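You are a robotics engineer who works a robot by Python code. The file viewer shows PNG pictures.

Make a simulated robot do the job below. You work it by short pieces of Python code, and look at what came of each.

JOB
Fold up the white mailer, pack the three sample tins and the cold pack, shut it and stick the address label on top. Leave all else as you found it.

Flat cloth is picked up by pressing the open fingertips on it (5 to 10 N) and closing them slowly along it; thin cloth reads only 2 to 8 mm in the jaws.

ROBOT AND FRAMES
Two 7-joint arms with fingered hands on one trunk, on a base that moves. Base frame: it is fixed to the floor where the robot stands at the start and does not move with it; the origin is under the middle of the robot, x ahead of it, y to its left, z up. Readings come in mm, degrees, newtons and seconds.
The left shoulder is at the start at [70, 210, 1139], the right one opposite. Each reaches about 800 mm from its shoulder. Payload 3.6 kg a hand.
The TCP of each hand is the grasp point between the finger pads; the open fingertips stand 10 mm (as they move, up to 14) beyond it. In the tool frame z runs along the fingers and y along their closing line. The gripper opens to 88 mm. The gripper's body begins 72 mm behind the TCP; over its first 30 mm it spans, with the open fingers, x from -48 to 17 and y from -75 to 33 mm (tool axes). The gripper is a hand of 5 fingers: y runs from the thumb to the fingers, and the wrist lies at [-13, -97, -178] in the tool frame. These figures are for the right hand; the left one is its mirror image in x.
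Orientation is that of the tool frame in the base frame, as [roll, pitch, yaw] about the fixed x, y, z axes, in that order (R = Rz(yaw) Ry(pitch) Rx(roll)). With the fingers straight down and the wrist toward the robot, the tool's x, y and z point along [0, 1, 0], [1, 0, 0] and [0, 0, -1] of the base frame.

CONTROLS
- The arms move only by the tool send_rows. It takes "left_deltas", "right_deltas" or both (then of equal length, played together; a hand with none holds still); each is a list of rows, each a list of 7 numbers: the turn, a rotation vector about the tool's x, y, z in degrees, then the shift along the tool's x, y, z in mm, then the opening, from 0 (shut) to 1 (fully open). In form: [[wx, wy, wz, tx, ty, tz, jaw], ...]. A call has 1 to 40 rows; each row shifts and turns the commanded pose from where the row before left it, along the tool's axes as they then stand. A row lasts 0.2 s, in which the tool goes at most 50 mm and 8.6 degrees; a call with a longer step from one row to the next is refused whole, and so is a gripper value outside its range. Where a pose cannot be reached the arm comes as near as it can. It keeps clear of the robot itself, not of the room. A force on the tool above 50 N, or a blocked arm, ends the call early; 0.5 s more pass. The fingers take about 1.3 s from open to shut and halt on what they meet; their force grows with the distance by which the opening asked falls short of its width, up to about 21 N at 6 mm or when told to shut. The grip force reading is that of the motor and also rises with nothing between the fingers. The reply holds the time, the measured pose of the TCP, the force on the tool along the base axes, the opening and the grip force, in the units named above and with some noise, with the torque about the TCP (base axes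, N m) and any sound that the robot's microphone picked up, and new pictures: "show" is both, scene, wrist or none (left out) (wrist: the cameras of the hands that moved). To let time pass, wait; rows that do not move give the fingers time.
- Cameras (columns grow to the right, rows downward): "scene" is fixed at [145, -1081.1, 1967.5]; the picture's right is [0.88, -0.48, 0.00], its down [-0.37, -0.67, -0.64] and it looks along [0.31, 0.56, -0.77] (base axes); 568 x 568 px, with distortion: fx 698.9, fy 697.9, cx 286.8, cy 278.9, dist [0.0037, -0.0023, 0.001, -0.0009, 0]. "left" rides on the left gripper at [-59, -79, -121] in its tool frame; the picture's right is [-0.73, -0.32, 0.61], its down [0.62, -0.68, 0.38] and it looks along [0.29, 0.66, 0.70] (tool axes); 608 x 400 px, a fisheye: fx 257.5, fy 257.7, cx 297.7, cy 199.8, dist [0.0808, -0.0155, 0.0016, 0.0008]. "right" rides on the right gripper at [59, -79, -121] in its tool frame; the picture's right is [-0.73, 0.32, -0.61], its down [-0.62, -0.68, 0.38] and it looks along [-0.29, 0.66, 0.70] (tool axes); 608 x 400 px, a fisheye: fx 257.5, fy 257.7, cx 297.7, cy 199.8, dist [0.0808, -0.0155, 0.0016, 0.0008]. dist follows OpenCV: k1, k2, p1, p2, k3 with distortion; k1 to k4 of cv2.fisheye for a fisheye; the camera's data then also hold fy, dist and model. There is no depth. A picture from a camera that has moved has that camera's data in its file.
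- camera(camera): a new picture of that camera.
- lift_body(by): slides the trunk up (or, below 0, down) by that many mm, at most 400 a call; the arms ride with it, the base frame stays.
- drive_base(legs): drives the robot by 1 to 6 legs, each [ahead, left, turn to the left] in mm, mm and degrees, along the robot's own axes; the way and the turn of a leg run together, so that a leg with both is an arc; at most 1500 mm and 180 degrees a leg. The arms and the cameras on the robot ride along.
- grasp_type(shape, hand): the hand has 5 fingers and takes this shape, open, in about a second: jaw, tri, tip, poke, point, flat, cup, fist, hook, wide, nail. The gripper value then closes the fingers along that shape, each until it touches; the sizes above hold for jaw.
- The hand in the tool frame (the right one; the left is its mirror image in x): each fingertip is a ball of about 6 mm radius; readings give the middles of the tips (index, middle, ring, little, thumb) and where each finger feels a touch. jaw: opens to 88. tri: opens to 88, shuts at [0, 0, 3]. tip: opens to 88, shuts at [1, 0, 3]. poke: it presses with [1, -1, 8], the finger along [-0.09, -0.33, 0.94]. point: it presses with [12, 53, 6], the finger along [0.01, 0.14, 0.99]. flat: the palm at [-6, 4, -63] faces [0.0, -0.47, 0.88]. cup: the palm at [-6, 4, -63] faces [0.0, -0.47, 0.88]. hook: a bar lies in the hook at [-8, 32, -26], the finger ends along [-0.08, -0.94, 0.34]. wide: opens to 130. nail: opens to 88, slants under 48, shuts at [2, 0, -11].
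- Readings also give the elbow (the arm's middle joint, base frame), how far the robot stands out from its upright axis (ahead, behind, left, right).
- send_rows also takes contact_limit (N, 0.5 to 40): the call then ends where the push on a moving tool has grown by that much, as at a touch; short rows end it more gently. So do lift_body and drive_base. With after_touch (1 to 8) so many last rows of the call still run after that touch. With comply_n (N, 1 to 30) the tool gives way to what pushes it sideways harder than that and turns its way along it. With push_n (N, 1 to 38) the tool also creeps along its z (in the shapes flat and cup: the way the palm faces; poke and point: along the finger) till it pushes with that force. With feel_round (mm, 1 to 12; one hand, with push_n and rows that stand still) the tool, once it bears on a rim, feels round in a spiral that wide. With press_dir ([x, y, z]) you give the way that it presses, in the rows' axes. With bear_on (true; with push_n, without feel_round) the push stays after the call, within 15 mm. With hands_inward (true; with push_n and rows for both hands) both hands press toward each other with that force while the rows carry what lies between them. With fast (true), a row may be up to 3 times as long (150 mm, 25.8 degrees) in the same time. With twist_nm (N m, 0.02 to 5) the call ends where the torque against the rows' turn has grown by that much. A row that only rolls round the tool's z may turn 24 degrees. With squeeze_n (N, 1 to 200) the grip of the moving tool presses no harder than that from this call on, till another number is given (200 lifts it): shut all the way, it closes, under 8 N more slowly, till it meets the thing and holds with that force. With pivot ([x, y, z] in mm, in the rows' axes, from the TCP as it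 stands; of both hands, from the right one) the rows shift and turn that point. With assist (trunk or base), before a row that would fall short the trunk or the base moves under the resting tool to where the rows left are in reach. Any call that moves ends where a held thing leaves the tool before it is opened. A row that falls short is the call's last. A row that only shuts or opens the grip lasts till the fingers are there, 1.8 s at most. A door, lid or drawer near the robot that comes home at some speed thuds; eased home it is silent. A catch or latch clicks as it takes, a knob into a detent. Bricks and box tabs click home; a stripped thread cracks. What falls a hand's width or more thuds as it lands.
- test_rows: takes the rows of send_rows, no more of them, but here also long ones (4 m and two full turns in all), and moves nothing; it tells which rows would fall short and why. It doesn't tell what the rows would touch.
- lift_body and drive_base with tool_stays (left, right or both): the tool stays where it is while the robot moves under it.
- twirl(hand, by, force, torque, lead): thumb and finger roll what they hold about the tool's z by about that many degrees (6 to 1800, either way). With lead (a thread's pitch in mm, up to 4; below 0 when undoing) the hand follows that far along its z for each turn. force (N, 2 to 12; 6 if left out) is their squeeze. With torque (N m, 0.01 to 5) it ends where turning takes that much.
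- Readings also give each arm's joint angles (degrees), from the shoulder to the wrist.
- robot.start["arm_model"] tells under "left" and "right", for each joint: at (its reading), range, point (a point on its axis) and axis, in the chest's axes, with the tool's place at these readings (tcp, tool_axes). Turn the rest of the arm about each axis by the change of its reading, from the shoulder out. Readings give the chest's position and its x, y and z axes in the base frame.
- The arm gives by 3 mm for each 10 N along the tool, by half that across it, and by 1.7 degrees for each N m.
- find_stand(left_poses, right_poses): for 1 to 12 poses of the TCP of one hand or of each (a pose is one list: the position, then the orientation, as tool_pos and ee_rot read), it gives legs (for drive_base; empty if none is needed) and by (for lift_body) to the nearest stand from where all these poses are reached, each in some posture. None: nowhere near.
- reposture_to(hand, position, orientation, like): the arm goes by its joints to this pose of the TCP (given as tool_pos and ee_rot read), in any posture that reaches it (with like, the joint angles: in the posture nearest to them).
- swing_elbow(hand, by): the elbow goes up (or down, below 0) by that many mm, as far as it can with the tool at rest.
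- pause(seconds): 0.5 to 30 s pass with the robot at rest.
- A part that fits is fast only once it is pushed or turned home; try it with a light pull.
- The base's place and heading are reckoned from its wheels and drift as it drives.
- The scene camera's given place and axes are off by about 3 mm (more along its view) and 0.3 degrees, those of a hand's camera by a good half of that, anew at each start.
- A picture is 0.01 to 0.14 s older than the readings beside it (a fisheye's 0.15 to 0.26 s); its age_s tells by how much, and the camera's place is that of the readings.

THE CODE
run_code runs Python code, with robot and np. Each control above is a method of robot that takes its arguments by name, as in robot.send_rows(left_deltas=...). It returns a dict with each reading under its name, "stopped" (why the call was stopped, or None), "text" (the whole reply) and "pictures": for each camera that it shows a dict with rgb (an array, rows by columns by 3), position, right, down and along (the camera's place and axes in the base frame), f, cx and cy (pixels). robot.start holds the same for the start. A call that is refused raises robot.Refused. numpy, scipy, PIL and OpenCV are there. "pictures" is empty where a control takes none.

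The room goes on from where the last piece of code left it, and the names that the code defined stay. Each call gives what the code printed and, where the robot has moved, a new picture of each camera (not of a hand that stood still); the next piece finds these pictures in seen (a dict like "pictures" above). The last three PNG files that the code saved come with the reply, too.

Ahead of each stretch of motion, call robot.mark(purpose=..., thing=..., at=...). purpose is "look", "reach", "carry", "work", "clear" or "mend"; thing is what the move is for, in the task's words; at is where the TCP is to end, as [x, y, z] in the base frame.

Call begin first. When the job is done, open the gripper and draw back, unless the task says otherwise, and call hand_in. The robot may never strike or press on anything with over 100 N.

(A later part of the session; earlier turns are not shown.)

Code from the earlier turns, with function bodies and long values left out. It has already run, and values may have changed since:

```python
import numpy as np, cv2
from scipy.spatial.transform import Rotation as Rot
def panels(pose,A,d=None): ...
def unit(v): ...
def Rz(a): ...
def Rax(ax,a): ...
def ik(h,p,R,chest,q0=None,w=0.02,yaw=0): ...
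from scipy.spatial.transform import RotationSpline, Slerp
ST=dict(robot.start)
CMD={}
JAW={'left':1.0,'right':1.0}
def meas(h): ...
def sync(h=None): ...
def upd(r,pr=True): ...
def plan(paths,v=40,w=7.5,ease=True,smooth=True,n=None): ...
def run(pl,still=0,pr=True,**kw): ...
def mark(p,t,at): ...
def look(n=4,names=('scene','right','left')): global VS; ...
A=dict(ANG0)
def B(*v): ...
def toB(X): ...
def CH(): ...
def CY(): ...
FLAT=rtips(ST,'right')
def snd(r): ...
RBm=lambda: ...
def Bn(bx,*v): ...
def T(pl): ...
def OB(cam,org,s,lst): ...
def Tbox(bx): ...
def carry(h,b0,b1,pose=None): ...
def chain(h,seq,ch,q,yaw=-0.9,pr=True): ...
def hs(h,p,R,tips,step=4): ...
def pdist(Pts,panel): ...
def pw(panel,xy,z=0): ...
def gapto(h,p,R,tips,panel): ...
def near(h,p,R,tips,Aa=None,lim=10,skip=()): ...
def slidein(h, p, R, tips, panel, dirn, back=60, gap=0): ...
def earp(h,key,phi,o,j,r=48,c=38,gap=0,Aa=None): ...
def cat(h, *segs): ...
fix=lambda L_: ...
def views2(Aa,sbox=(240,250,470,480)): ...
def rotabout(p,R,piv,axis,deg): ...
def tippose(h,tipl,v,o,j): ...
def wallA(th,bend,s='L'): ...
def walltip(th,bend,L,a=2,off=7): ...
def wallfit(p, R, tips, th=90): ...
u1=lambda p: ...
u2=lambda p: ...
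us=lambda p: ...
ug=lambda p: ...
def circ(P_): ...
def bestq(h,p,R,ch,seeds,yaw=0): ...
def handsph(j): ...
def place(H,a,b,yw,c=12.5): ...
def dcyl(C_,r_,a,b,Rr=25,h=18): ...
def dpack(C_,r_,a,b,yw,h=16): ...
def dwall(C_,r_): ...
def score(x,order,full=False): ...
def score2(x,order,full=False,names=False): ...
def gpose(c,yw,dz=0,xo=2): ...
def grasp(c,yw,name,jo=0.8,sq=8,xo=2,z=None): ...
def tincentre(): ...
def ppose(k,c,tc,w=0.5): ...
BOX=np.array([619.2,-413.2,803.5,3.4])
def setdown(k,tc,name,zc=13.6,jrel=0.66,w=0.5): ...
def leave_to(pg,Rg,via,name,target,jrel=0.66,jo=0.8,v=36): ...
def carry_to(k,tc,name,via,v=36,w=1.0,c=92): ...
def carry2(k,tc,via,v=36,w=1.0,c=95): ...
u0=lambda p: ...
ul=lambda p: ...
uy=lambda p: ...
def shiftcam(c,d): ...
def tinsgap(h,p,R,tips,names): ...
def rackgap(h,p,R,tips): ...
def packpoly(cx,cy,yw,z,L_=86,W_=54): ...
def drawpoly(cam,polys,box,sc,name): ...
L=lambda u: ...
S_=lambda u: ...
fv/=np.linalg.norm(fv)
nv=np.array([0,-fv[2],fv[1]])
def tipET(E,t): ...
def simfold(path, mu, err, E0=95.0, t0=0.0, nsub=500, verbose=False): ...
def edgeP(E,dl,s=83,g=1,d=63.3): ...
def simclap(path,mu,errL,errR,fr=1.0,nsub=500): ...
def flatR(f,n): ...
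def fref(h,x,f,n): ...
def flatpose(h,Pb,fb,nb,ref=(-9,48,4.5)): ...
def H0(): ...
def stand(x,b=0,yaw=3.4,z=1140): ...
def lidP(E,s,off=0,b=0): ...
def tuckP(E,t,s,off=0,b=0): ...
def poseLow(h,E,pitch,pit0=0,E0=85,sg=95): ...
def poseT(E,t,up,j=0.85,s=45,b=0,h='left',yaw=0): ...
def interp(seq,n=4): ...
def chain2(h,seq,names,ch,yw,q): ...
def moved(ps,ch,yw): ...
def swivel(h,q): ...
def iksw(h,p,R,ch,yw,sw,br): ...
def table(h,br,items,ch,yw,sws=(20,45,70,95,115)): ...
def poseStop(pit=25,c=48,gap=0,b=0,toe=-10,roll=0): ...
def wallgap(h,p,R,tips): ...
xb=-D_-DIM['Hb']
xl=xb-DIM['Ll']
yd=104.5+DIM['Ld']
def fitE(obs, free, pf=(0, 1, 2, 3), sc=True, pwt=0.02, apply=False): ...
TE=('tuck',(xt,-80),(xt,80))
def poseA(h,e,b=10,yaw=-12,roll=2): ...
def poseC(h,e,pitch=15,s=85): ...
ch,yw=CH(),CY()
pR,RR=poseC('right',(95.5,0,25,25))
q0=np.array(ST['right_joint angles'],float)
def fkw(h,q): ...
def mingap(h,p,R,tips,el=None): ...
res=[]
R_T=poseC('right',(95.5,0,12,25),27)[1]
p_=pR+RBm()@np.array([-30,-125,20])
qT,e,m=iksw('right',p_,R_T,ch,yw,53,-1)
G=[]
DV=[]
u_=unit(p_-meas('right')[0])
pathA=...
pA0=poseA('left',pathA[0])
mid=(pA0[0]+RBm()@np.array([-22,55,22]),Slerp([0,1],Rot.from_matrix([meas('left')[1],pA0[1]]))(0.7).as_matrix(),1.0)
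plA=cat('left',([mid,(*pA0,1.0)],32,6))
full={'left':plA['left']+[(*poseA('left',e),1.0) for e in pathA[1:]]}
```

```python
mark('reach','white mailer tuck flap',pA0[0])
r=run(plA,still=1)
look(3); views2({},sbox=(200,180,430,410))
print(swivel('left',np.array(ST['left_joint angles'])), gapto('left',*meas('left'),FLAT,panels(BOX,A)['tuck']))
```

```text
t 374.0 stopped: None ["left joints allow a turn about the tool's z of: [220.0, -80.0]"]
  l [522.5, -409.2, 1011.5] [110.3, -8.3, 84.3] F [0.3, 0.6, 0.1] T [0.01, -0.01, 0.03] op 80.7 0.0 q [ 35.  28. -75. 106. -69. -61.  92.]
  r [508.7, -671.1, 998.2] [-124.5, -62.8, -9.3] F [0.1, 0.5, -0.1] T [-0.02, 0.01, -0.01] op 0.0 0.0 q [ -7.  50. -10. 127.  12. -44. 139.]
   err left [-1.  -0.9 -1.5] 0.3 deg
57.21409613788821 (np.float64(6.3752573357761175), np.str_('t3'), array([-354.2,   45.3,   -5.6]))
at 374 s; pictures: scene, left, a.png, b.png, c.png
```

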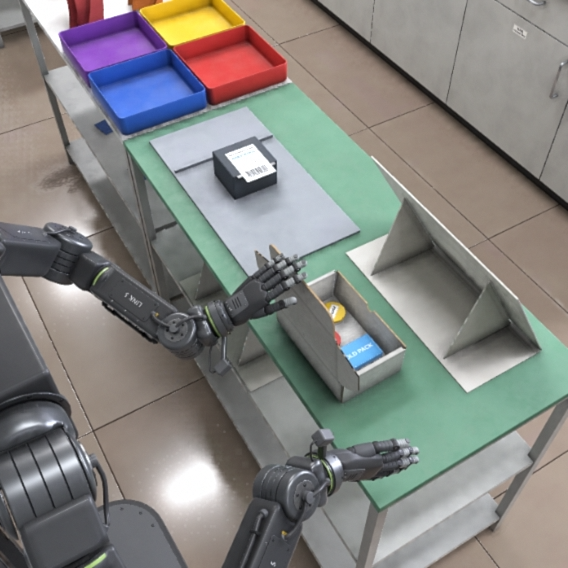

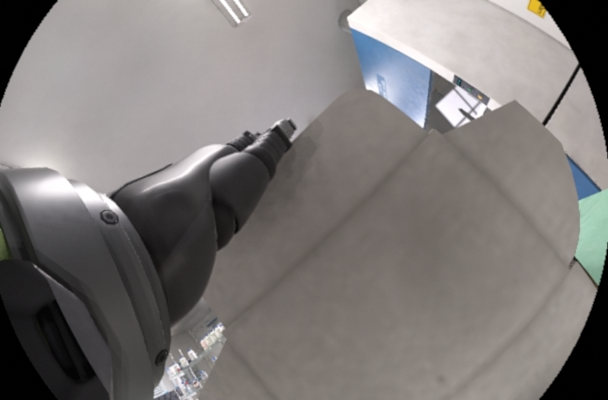

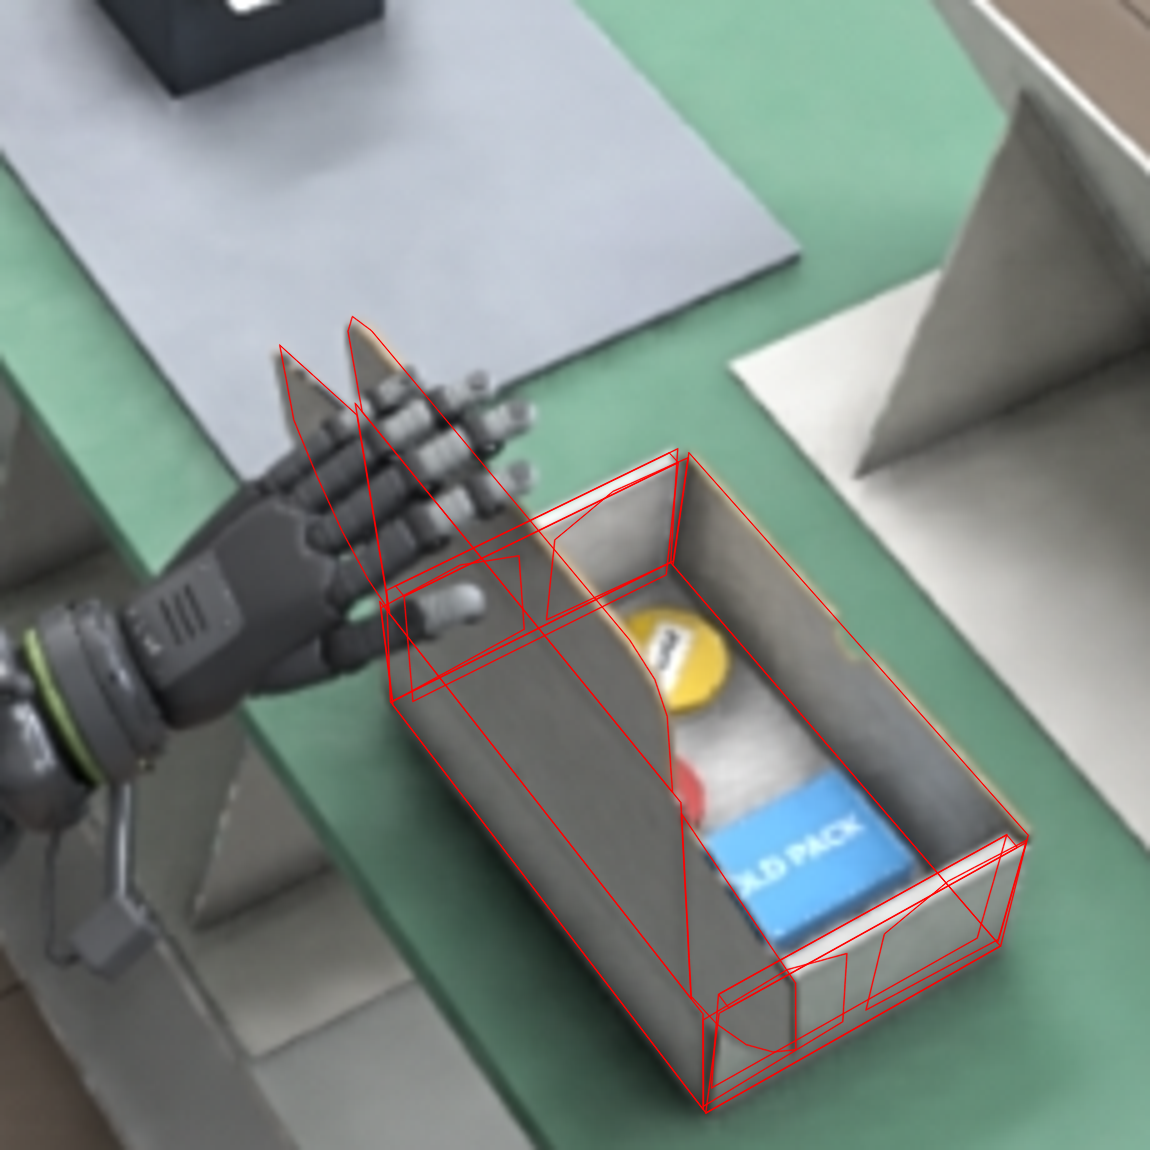

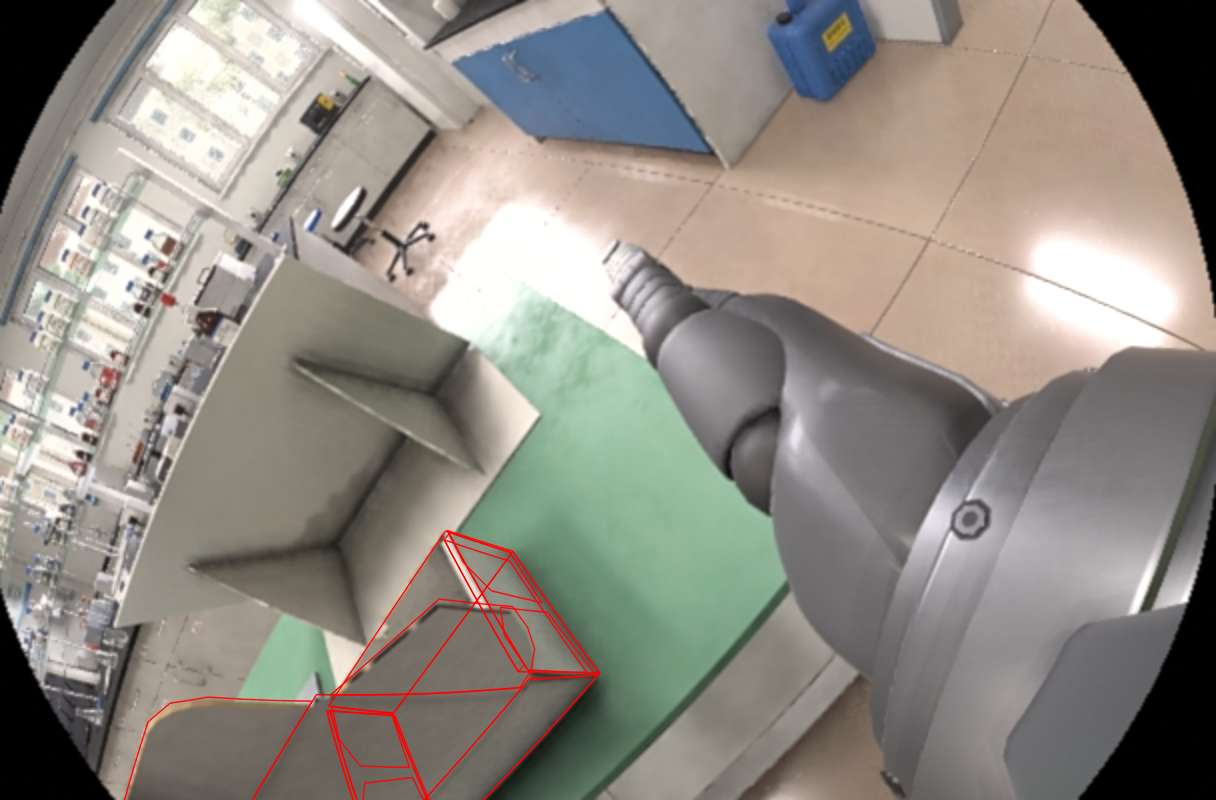

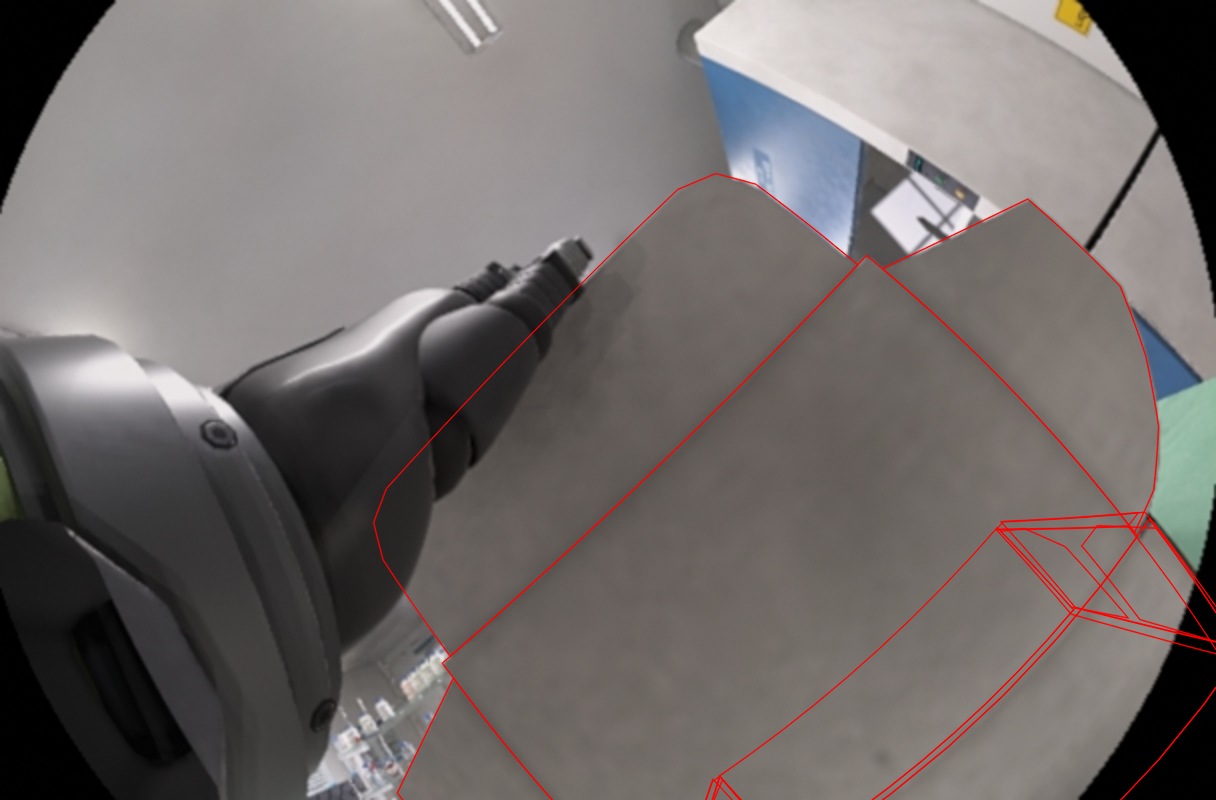

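```python
def pathrows(posef,path,ns,j=1.0):
    rows=[]
    for e0,e1,n in zip(path[:-1],path[1:],ns):
        for t_ in np.linspace(0,1,n+1)[1:]: rows.append((*posef(np.array(e0,float)*(1-t_)+np.array(e1,float)*t_),j))
    return rows
sync('left')
rows=pathrows(lambda e:poseA('left',e),pathA[:6],[2,2,3,3,3])
print([round(np.linalg.norm(b_[0]-a_[0]),1) for a_,b_ in zip(rows[:-1],rows[1:])])
mark('work','white mailer tuck flap',rows[-1][0])
r=run({'left':rows},still=2); print(ST.get('left_touch'))
look(3); views2(dict(lid=94-85,tuck=32),sbox=(220,200,430,410))
```

```text
[np.float64(5.0), np.float64(9.0), np.float64(9.0), np.float64(5.4), np.float64(5.4), np.float64(5.4), np.float64(0.2), np.float64(0.1), np.float64(0.1), np.float64(1.4), np.float64(1.4), np.float64(1.4)]
t 377.4 stopped: None ['left_mean force: [-0.82, 0.04, 2.07]', 'left_touch: [[-10.1, 57.0, -37.7], -, -, [43.7, 45.0, -43.0], -]', 'right_mean force: [0.3, 0.05, -0.29]', "left joints allow a turn about the tool's z of: [70.0, -40.0]"]
  l [562.8, -405.4, 1009.0] [144.9, -2.5, 81.4] F [-1.9, 0.0, 1.7] T [0.04, -0.06, 0.03] op 80.7 0.0 q [ 48.  27. -68. 109.  -9. -65.  65.]
  r [508.6, -671.0, 998.4] [-124.5, -62.8, -9.3] F [-0.9, 0.1, 0.6] T [0.0, -0.03, 0.01] op 0.0 0.1 q [ -7.  50. -10. 127.  12. -44. 139.]
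   err left [1.1 0.8 2.1] 0.5 deg
[[-10.1, 57.0, -37.7], None, None, [43.7, 45.0, -43.0], None]
at 377 s; pictures: scene, left, a.png, b.png, c.png
```

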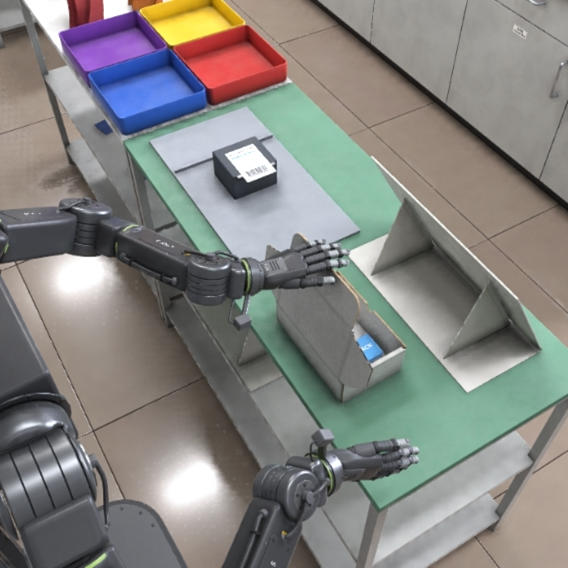

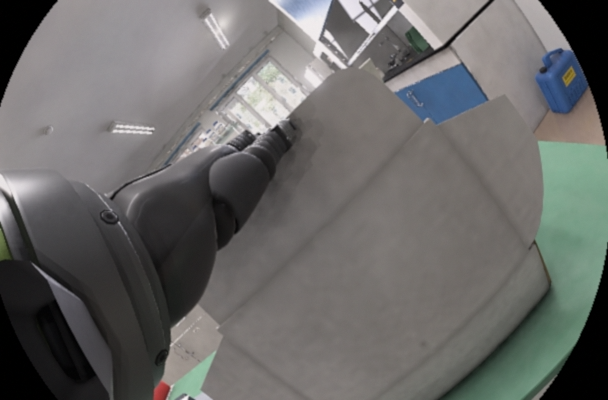

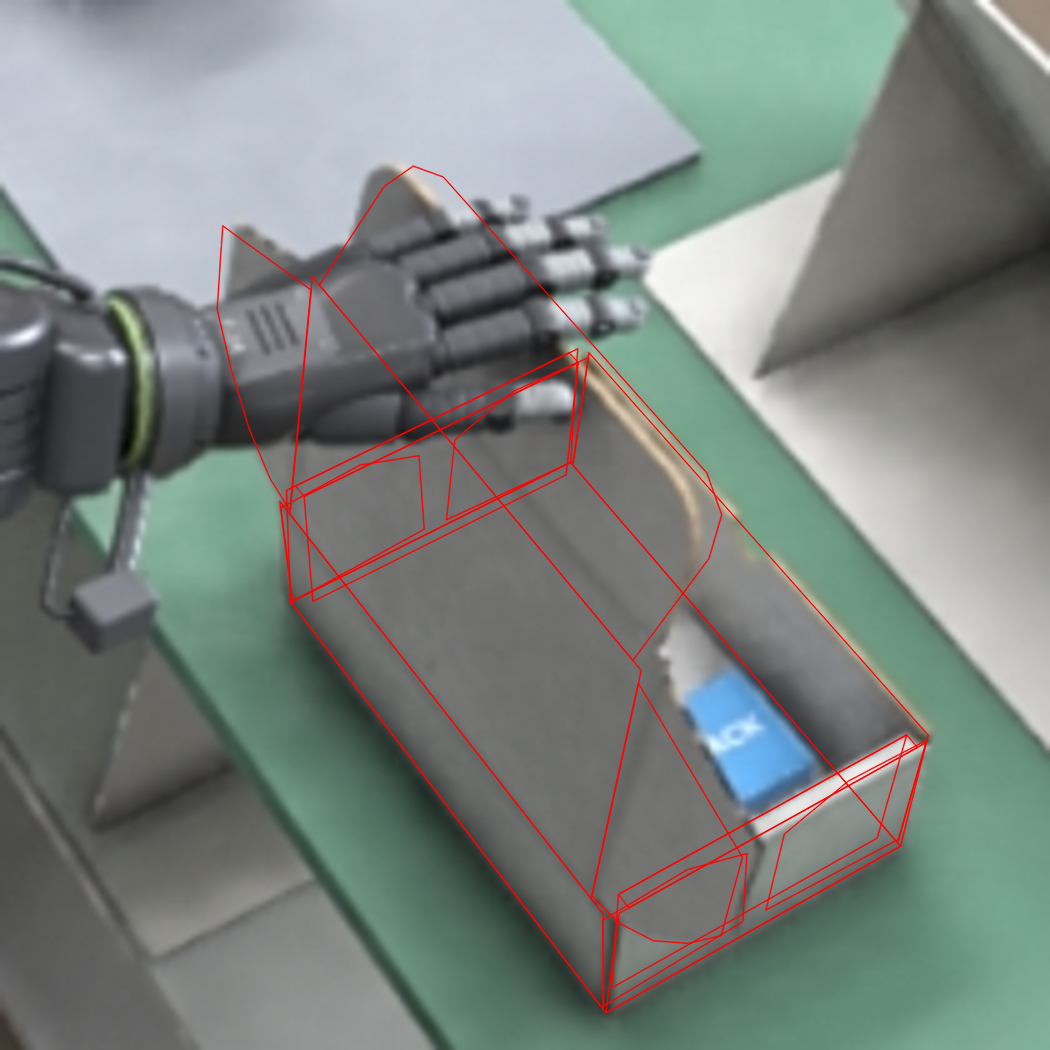

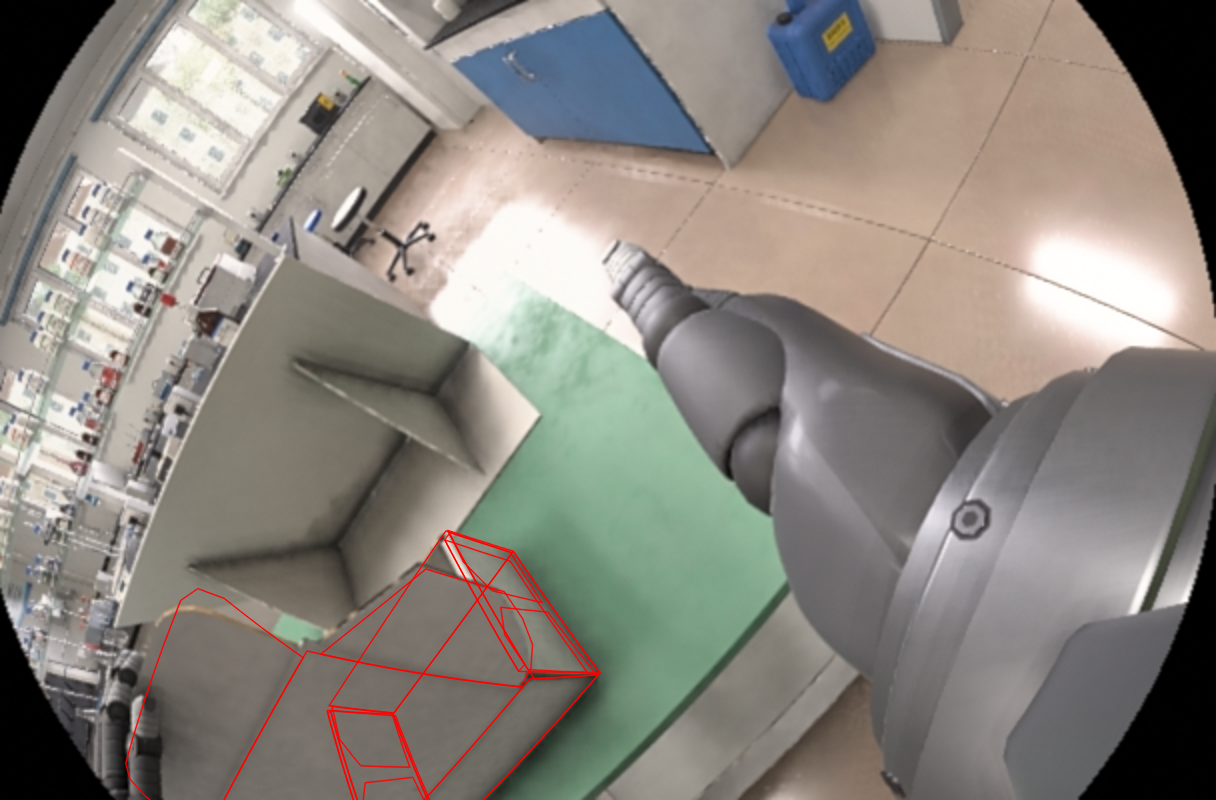

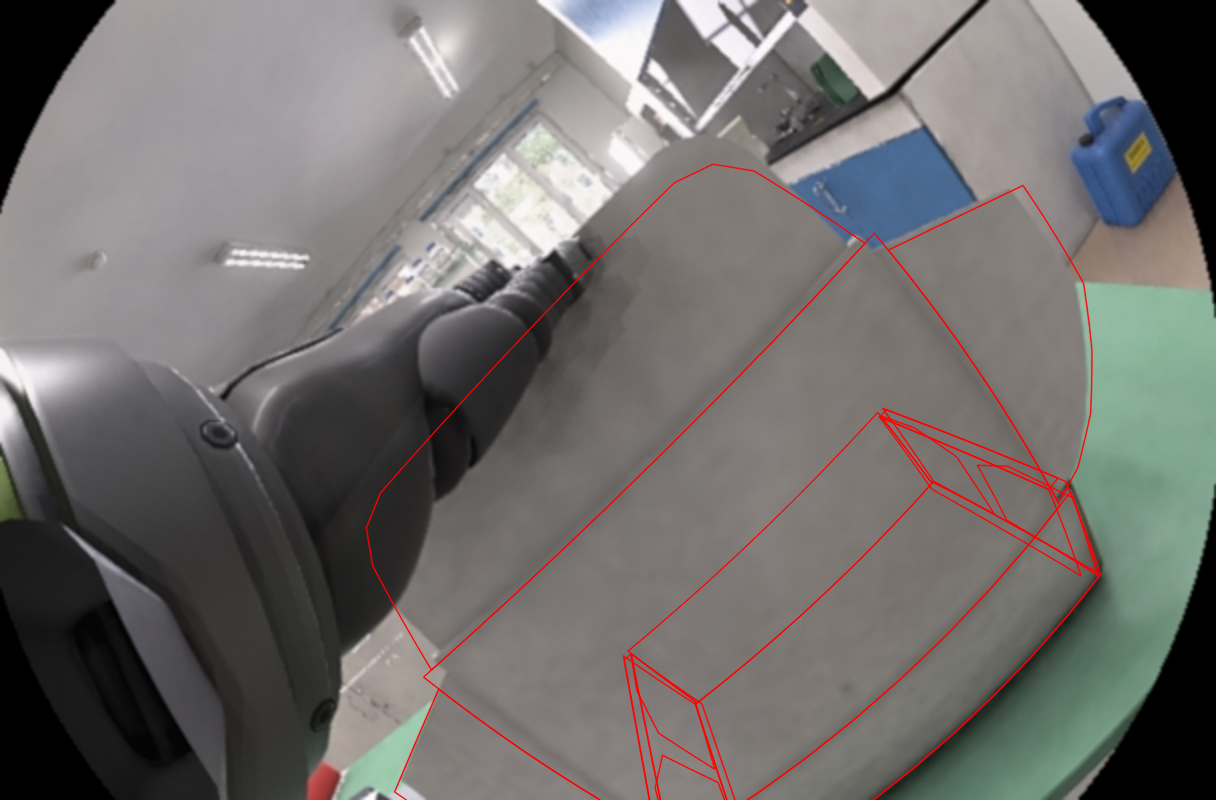

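```python
obs=[('left',(0,0),2,[((1010,192),'dR',(xb-104,-yd)),((862,240),'lid',(xl,-104.5)),((432,648),'lid',(xl,104.5)),((640,172),*TE),((600,212),*TE)]),
('right',(0,0),2,[((420,563),'dR',(xb-104,-yd)),((305,640),'lid',(xl,-104.5))]),
('scene',(220,200),5,[((237,226),'dL',(xb-104,yd)),((762,843),'dR',(xb-104,-yd)),((667,652),'lid',(xl,-104.5)),((620,410),*TE),((430,198),*TE)])]
b,a2,sh=fitE(obs,['lid','tuck'],pf=(),sc=False)
p,R=meas('left')
for t_ in ST['left_touch']:
    if t_ is not None: print(np.round(toB(p+R@np.array(t_))-H0(),1))
print(tipET(94-a2['lid'],a2['tuck']))
```

```text
[ 623.6 -413.2  804.     3.2    0.     0. ] {'lid': 13.1, 'tuck': 4.9} scene shift [0. 0.] 
res [-0.4 -0.8 -0.9 -0.7 -0.3  5.3 -0.1 -0.3  0.9 -1.9  0.2 -1.8  0.4 -1.3 -0.4  1.  -0.6  1.5  0.  -0.4]
[ 36.5  -6.5 195.8]
[ 34.9  48.8 195.6]
[ 37.3 196.1]
at 377 s; pictures: none, as the robot has not moved
```

```python
sync('left'); p,R=meas('left')
tipw=B(H0()+np.array([37.0,20,196.0])); refT=R.T@(tipw-p); print(refT,refT@fv,refT@nv+57.3)
def poseA2(e,b=20,yaw=-12,roll=2):
    E,t,pit,lift=e;tp=tipET(E,t);Rp=Rax((0,1,0),pit+7)@Rz(yaw)@Rax((1,0,0),roll)@Rax((0,1,0),-7)
    R_=RBm()@flatR(Rp@np.array([1,0,0.]),Rp@np.array([0,0,-1.]));return B(H0()+[tp[0],b,tp[1]+lift])-R_@refT,R_
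pathA2=[(81,5,-7,0),(83,18,-3,-1.5),(85,32,3,-2.5),(86,46,7,-2),(87,60,10,-1.5),(88,74,13,-1),(89,88,16,0)]
rows=pathrows(poseA2,pathA2[:4],[2,3,3])
print(poseA2(pathA2[0])[0]-p,[round(np.linalg.norm(b_[0]-a_[0]),1) for a_,b_ in zip(rows[:-1],rows[1:])])
assert T({'left':pathrows(poseA2,pathA2,[2,3,3,3,3,3])})
mark('work','white mailer tuck flap',rows[-1][0])
r=run({'left':rows},still=2); print(ST.get('left_touch'))
look(3); views2(dict(lid=94-86,tuck=46),sbox=(220,200,430,410))
```

```text
[ 15.9  52.5 -39.8] 27.543443173814516 -2.4937286360108217
[-0.2 -0.5  0.3] [np.float64(2.4), np.float64(1.3), np.float64(1.5), np.float64(1.7), np.float64(2.8), np.float64(2.8), np.float64(2.9)]
test 17 rows: every row is in reach
left fingertips at the last pose, as now bent (base frame): [[642.0, -424.0, 998.0], [655.0, -407.0, 995.0], [650.0, -388.0, 996.0], [633.0, -366.0, 1002.0], [604.0, -442.0, 1012.0]]
t 380.0 stopped: None ['left_mean force: [1.23, 1.37, 5.64]', 'left_touch: [[-9.9, 54.0, -36.4], -, -, [43.7, 43.3, -42.3], -]', 'right_mean force: [-0.03, 0.09, -0.2]', "left joints allow a turn about the tool's z of: [160.0, -20.0]"]
  l [571.7, -406.1, 995.2] [158.3, 0.9, 81.1] F [1.7, 1.0, 5.2] T [0.07, -0.09, 0.01] op 80.7 0.0 q [ 54.  25. -66. 102.  10. -67.  60.]
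  r [508.6, -671.0, 998.4] [-124.7, -62.8, -9.1] F [0.5, -0.8, 0.2] T [0.02, -0.02, 0.0] op 0.0 0.1 q [ -7.  50. -10. 126.  12. -44. 139.]
   err left [ 0.7 -0.7  0.9] 0.3 deg
[[-9.9, 54.0, -36.4], None, None, [43.7, 43.3, -42.3], None]
at 380 s; pictures: scene, left, a.png, b.png, c.png
```

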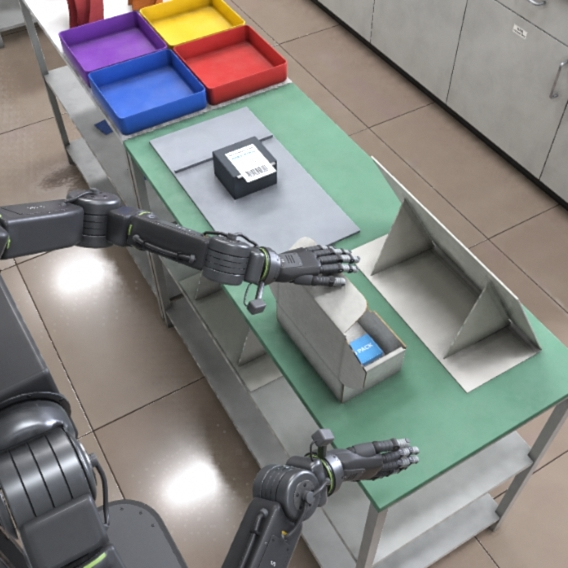

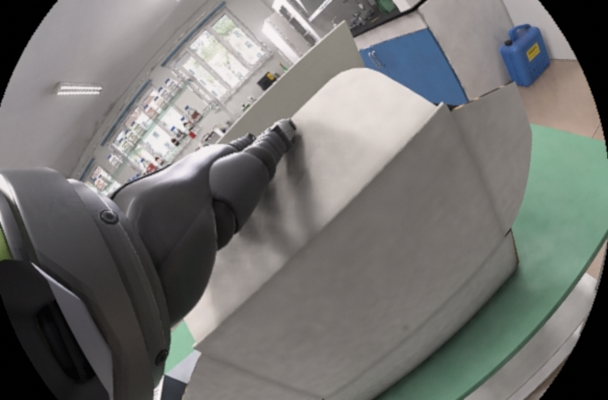

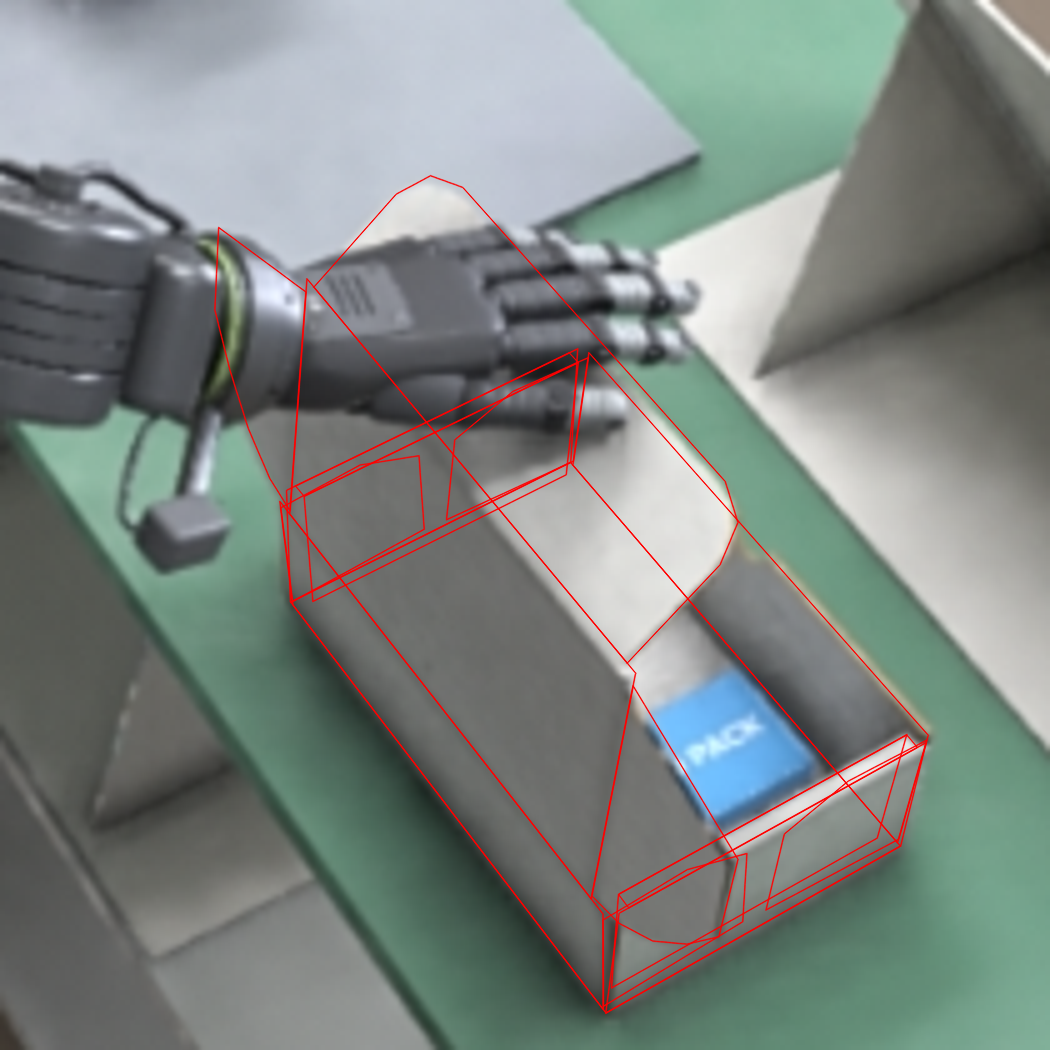

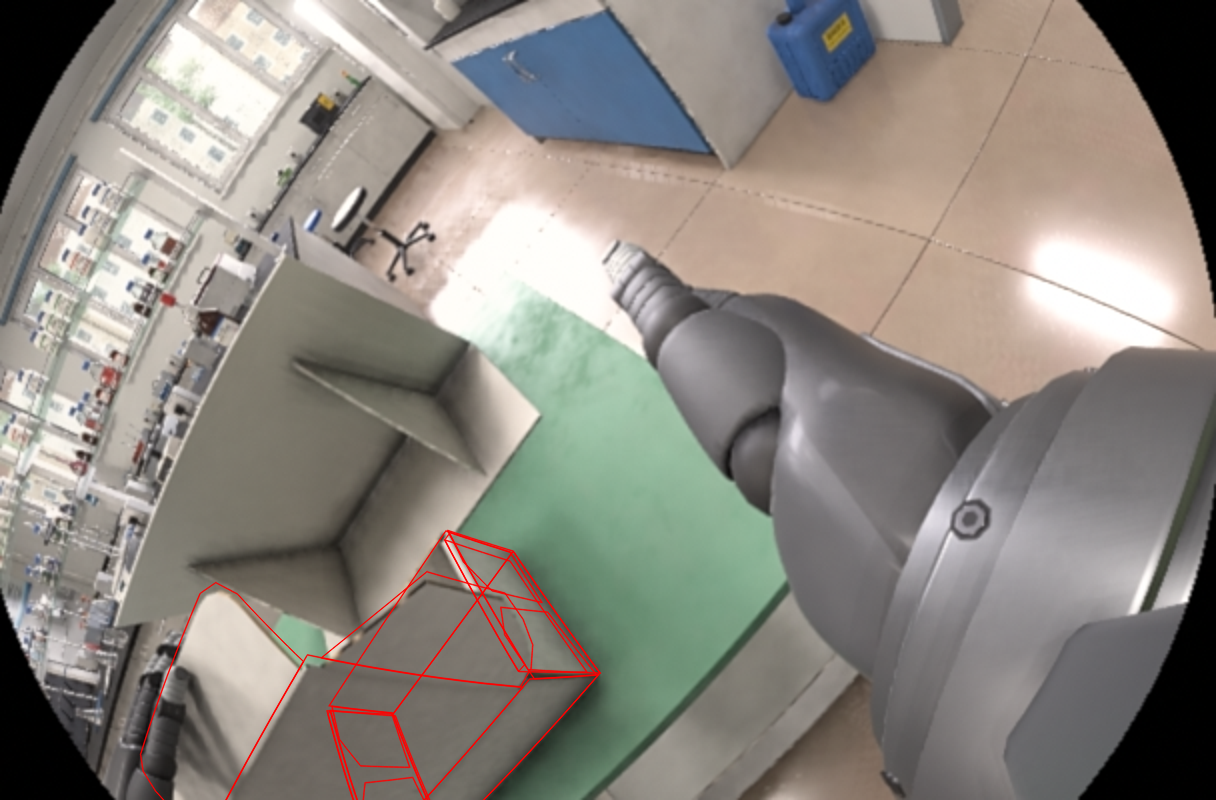

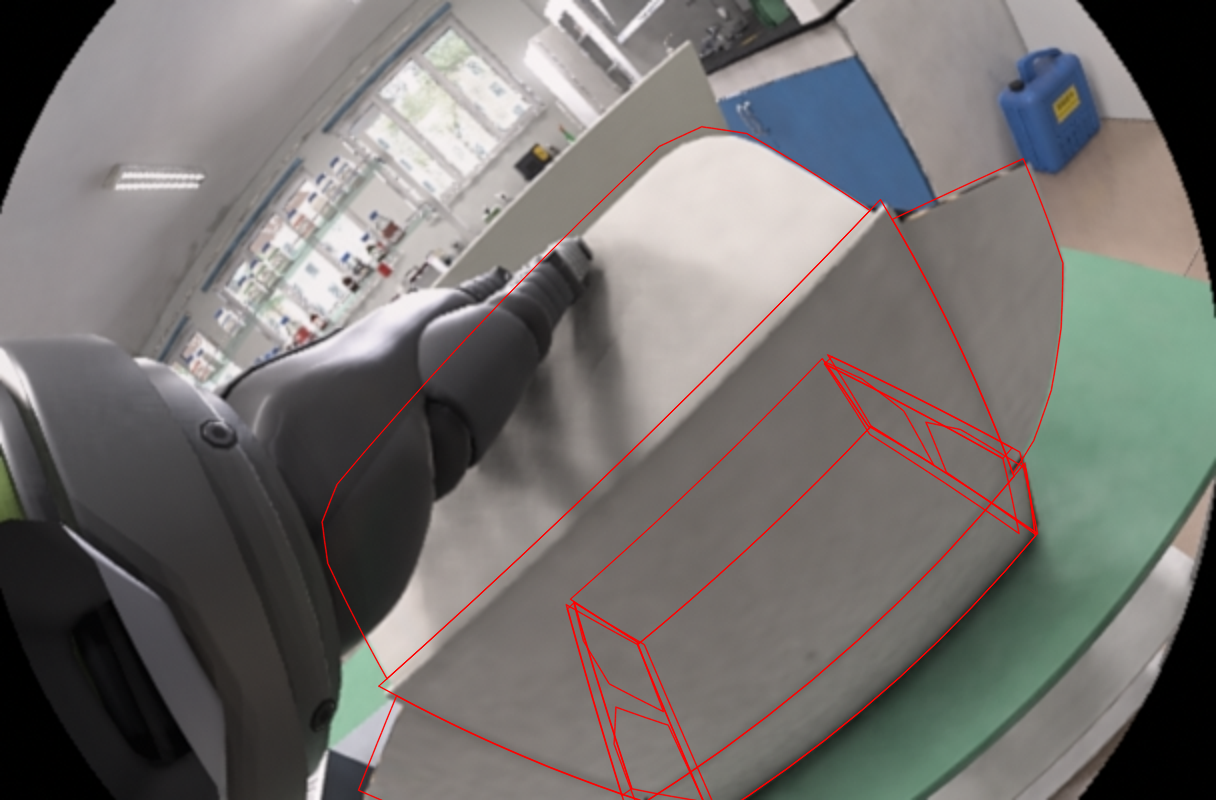

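```python
pathA2=[(86,46,7,-2),(87,60,10,-1.5),(88,74,13.5,-1),(89,87,17,0)]
rows=pathrows(poseA2,pathA2,[3,3,3])
mark('work','white mailer tuck flap',rows[-1][0])
r=run({'left':rows},still=2); print(ST.get('left_touch'))
look(3); views2(dict(lid=94-89,tuck=90),sbox=(220,200,430,410))
```

```text
t 382.9 stopped: None ['left_mean force: [1.02, 0.15, 2.53]', 'left_touch: [-, -, -, [42.4, 41.1, -39.2], [-34.4, 46.3, -34.1]]', 'right_mean force: [0.32, 0.09, 0.23]', "left joints allow a turn about the tool's z of: [120.0, -20.0]"]
  l [569.7, -404.8, 964.2] [168.4, 3.2, 81.4] F [0.3, 0.2, 2.8] T [-0.01, -0.05, -0.05] op 0.0 0.1 q [ 54.  23. -65.  96.  21. -68.  56.]
  r [508.7, -671.2, 998.3] [-124.5, -62.9, -9.3] F [-0.3, -0.3, 0.6] T [0.03, 0.01, 0.02] op 0.0 0.0 q [ -7.  50. -10. 127.  12. -44. 139.]
   err left [-0.6  0.6  0.5] 0.2 deg
[None, None, None, [42.4, 41.1, -39.2], [-34.4, 46.3, -34.1]]
at 383 s; pictures: scene, left, a.png, b.png, c.png
```

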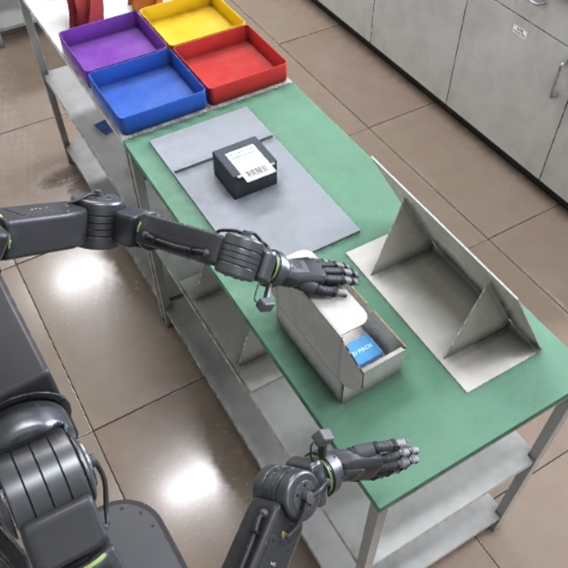

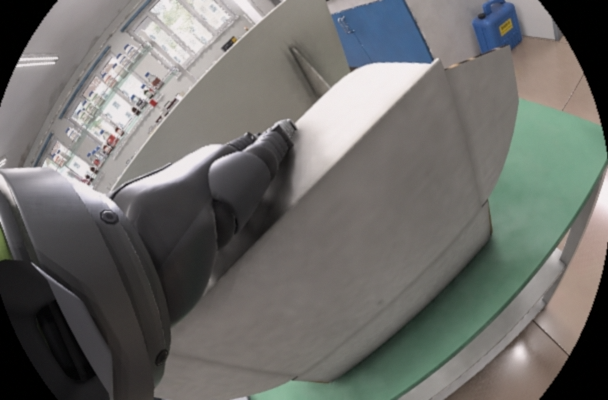

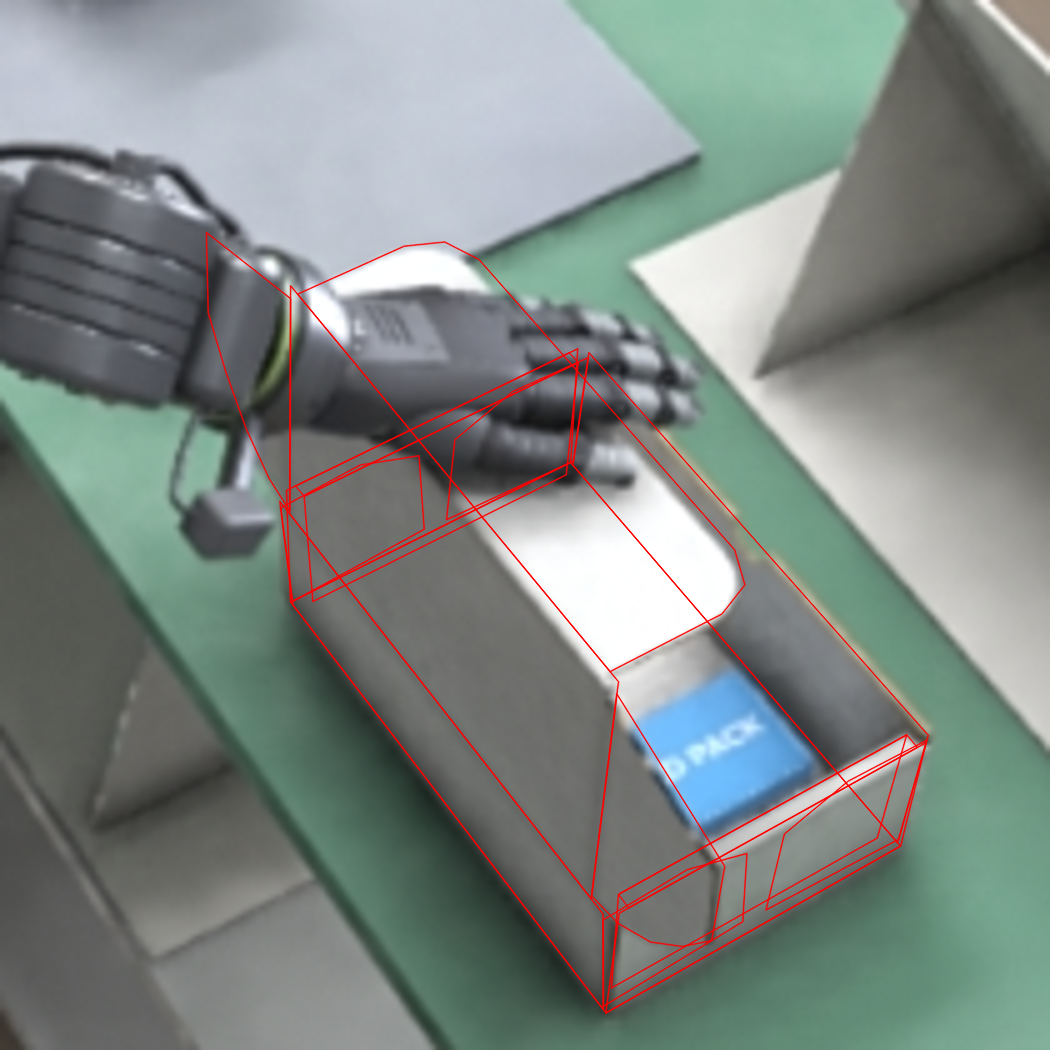

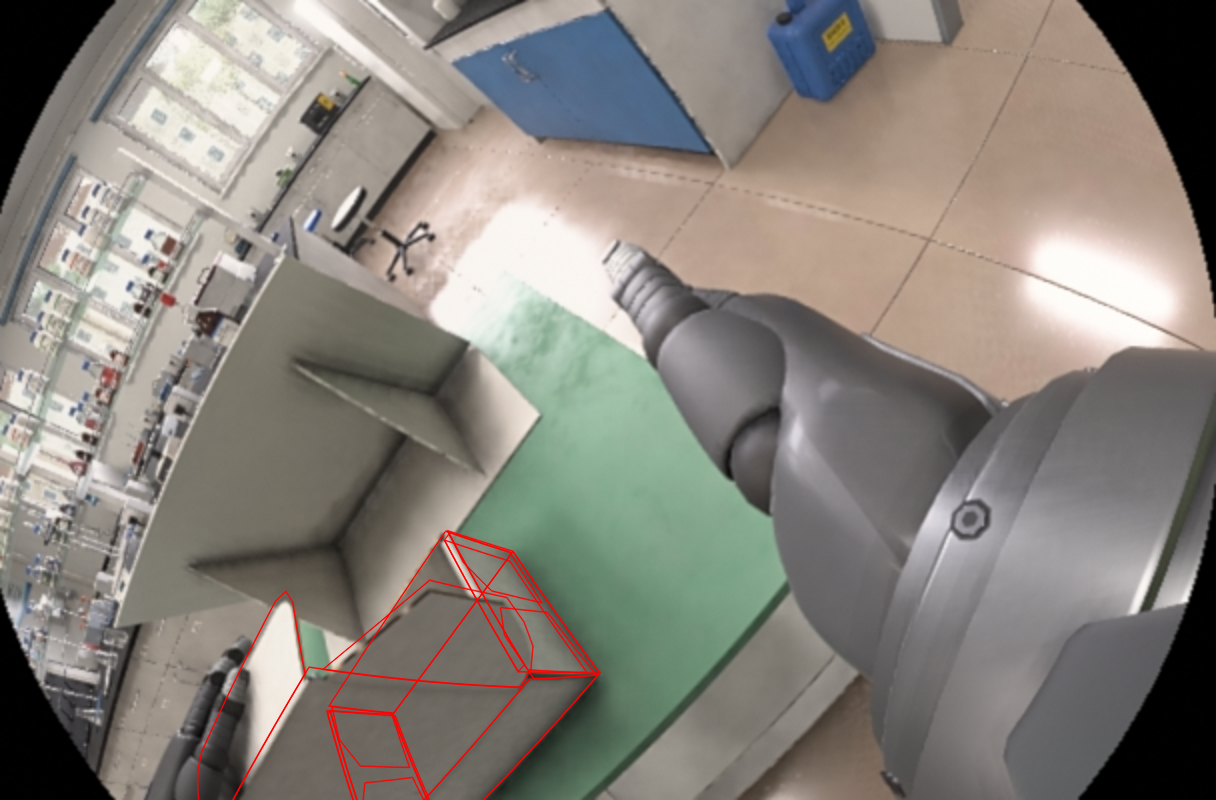

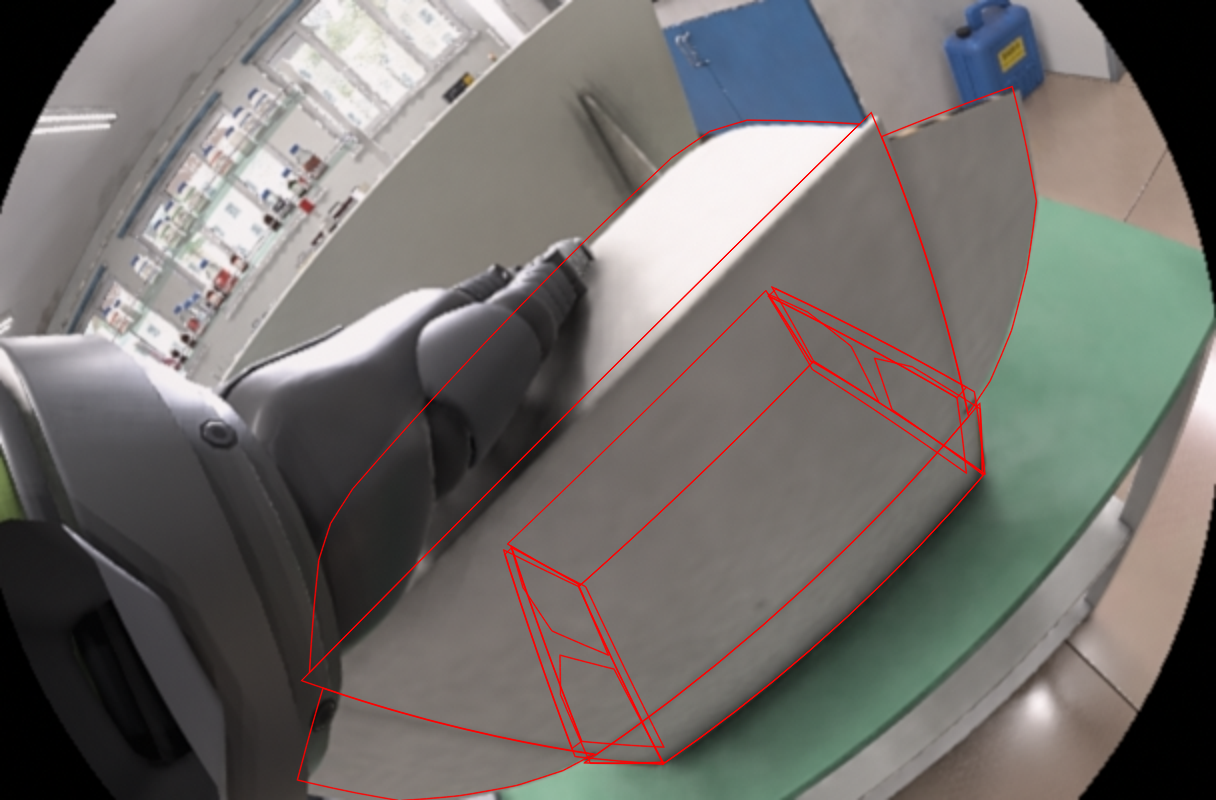

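```python
def poseC(h,e,pitch=12,s=76):
    E,dl,ps,off=e;g=1 if h=='left' else -1;ps0=np.radians(ps);p=H0()+edgeP(E,dl,s=s,g=g)-off*np.array([np.sin(ps0),-g*np.cos(ps0),0])
    Rp=Rax((0,1,0),pitch)@Rz(g*ps)
    return flatpose(h,p,Rp@np.array([1,0,0.]),Rp@np.array([0,-g,0.]),ref=(-27.4,45,1.5))
pathB=[(95,1,30,13),(95,1,30,0),(90,6,29,0),(86,16,24,0),(85,30,16,0),(85,45,11,0),(85,60,7,0),(85,73,4,0),(85,85,3,0)]
A.update(tuck=57,lid=-1)
sync(); JAW['left']=1.0; JAW['right']=1.0
p,R=CMD['left']; cL=poseC('left',pathB[0]); cR=poseC('right',pathB[0])
sl_=Slerp([0,1],Rot.from_matrix([R,cL[1]])); Rb=RBm()
wpL=[(p+Rb@[-6,0,42],R@Rax((1,0,0),0),1.0),(p+Rb@[-22,25,78],sl_(0.1).as_matrix(),1.0),(B(-88,105,232),sl_(0.5).as_matrix(),1.0),(cL[0]+Rb@[-8,28,25],sl_(0.92).as_matrix(),1.0),(*cL,1.0)]
wpR=[(*cR,1.0)]
pl=plan({'left':wpL,'right':wpR},v=32,w=7)
print(len(pl['left']),T(pl))
qL=np.array(ST['left_joint angles'],float);qR=np.array(ST['right_joint angles'],float)
for eL,eR in zip(pl['left'],pl['right']):
    qL,_,mL,_=ik('left',eL[0],eL[1],CH(),q0=qL,yaw=CY());qR,_,mR,_=ik('right',eR[0],eR[1],CH(),q0=qR,yaw=CY())
    print(np.round(toB(eL[0])),near('left',eL[0],eL[1],FLAT,lim=22),near('right',eR[0],eR[1],FLAT,lim=22),round(mL),round(mR))
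print(np.round(qL),np.round(qR))
```

```text
test 18 rows: every row is in reach
left fingertips at the last pose, as now bent (base frame): [[548.0, -230.0, 984.0], [552.0, -225.0, 965.0], [541.0, -230.0, 948.0], [521.0, -244.0, 934.0], [521.0, -251.0, 1014.0]]
right fingertips at the last pose, as now bent (base frame): [[570.0, -598.0, 985.0], [573.0, -607.0, 966.0], [562.0, -604.0, 949.0], [539.0, -595.0, 935.0], [540.0, -586.0, 1016.0]]
18 True
[-54.  11. 171.] ['lid-th 21', 'tuck-palm -14'] [] 18 17
[-58.  11. 194.] ['tuck-t4 -7'] [] 22 17
[-66.  19. 223.] ['tuck-t4 21'] [] 22 17
[-76.  37. 238.] [] [] 22 18
[-79.  48. 238.] [] [] 21 18
[-81.  61. 237.] [] [] 21 18
[-83.  75. 236.] [] [] 20 19
[-85.  88. 235.] [] [] 20 19
[-87.  99. 233.] [] [] 20 20
[-89. 107. 231.] [] [] 20 21
[-91. 115. 228.] [] [] 21 22
[-94. 122. 224.] [] [] 20 23
[-96. 128. 219.] [] [] 20 24
[-98. 133. 213.] [] [] 21 25
[-100.  136.  207.] [] [] 22 26
[-100.  134.  198.] [] ['dR-t3 19'] 24 26
[-95. 117. 183.] ['dL-t3 18'] ['dR-t3 13'] 27 26
[-92. 108. 177.] ['dL-f0 11'] ['dR-f0 11'] 26 25
[ -2.   3. -19. 114. -35. -41. 124.] [ -2.   2. -20. 114. -39. -42. 127.]
at 383 s; pictures: scene
```

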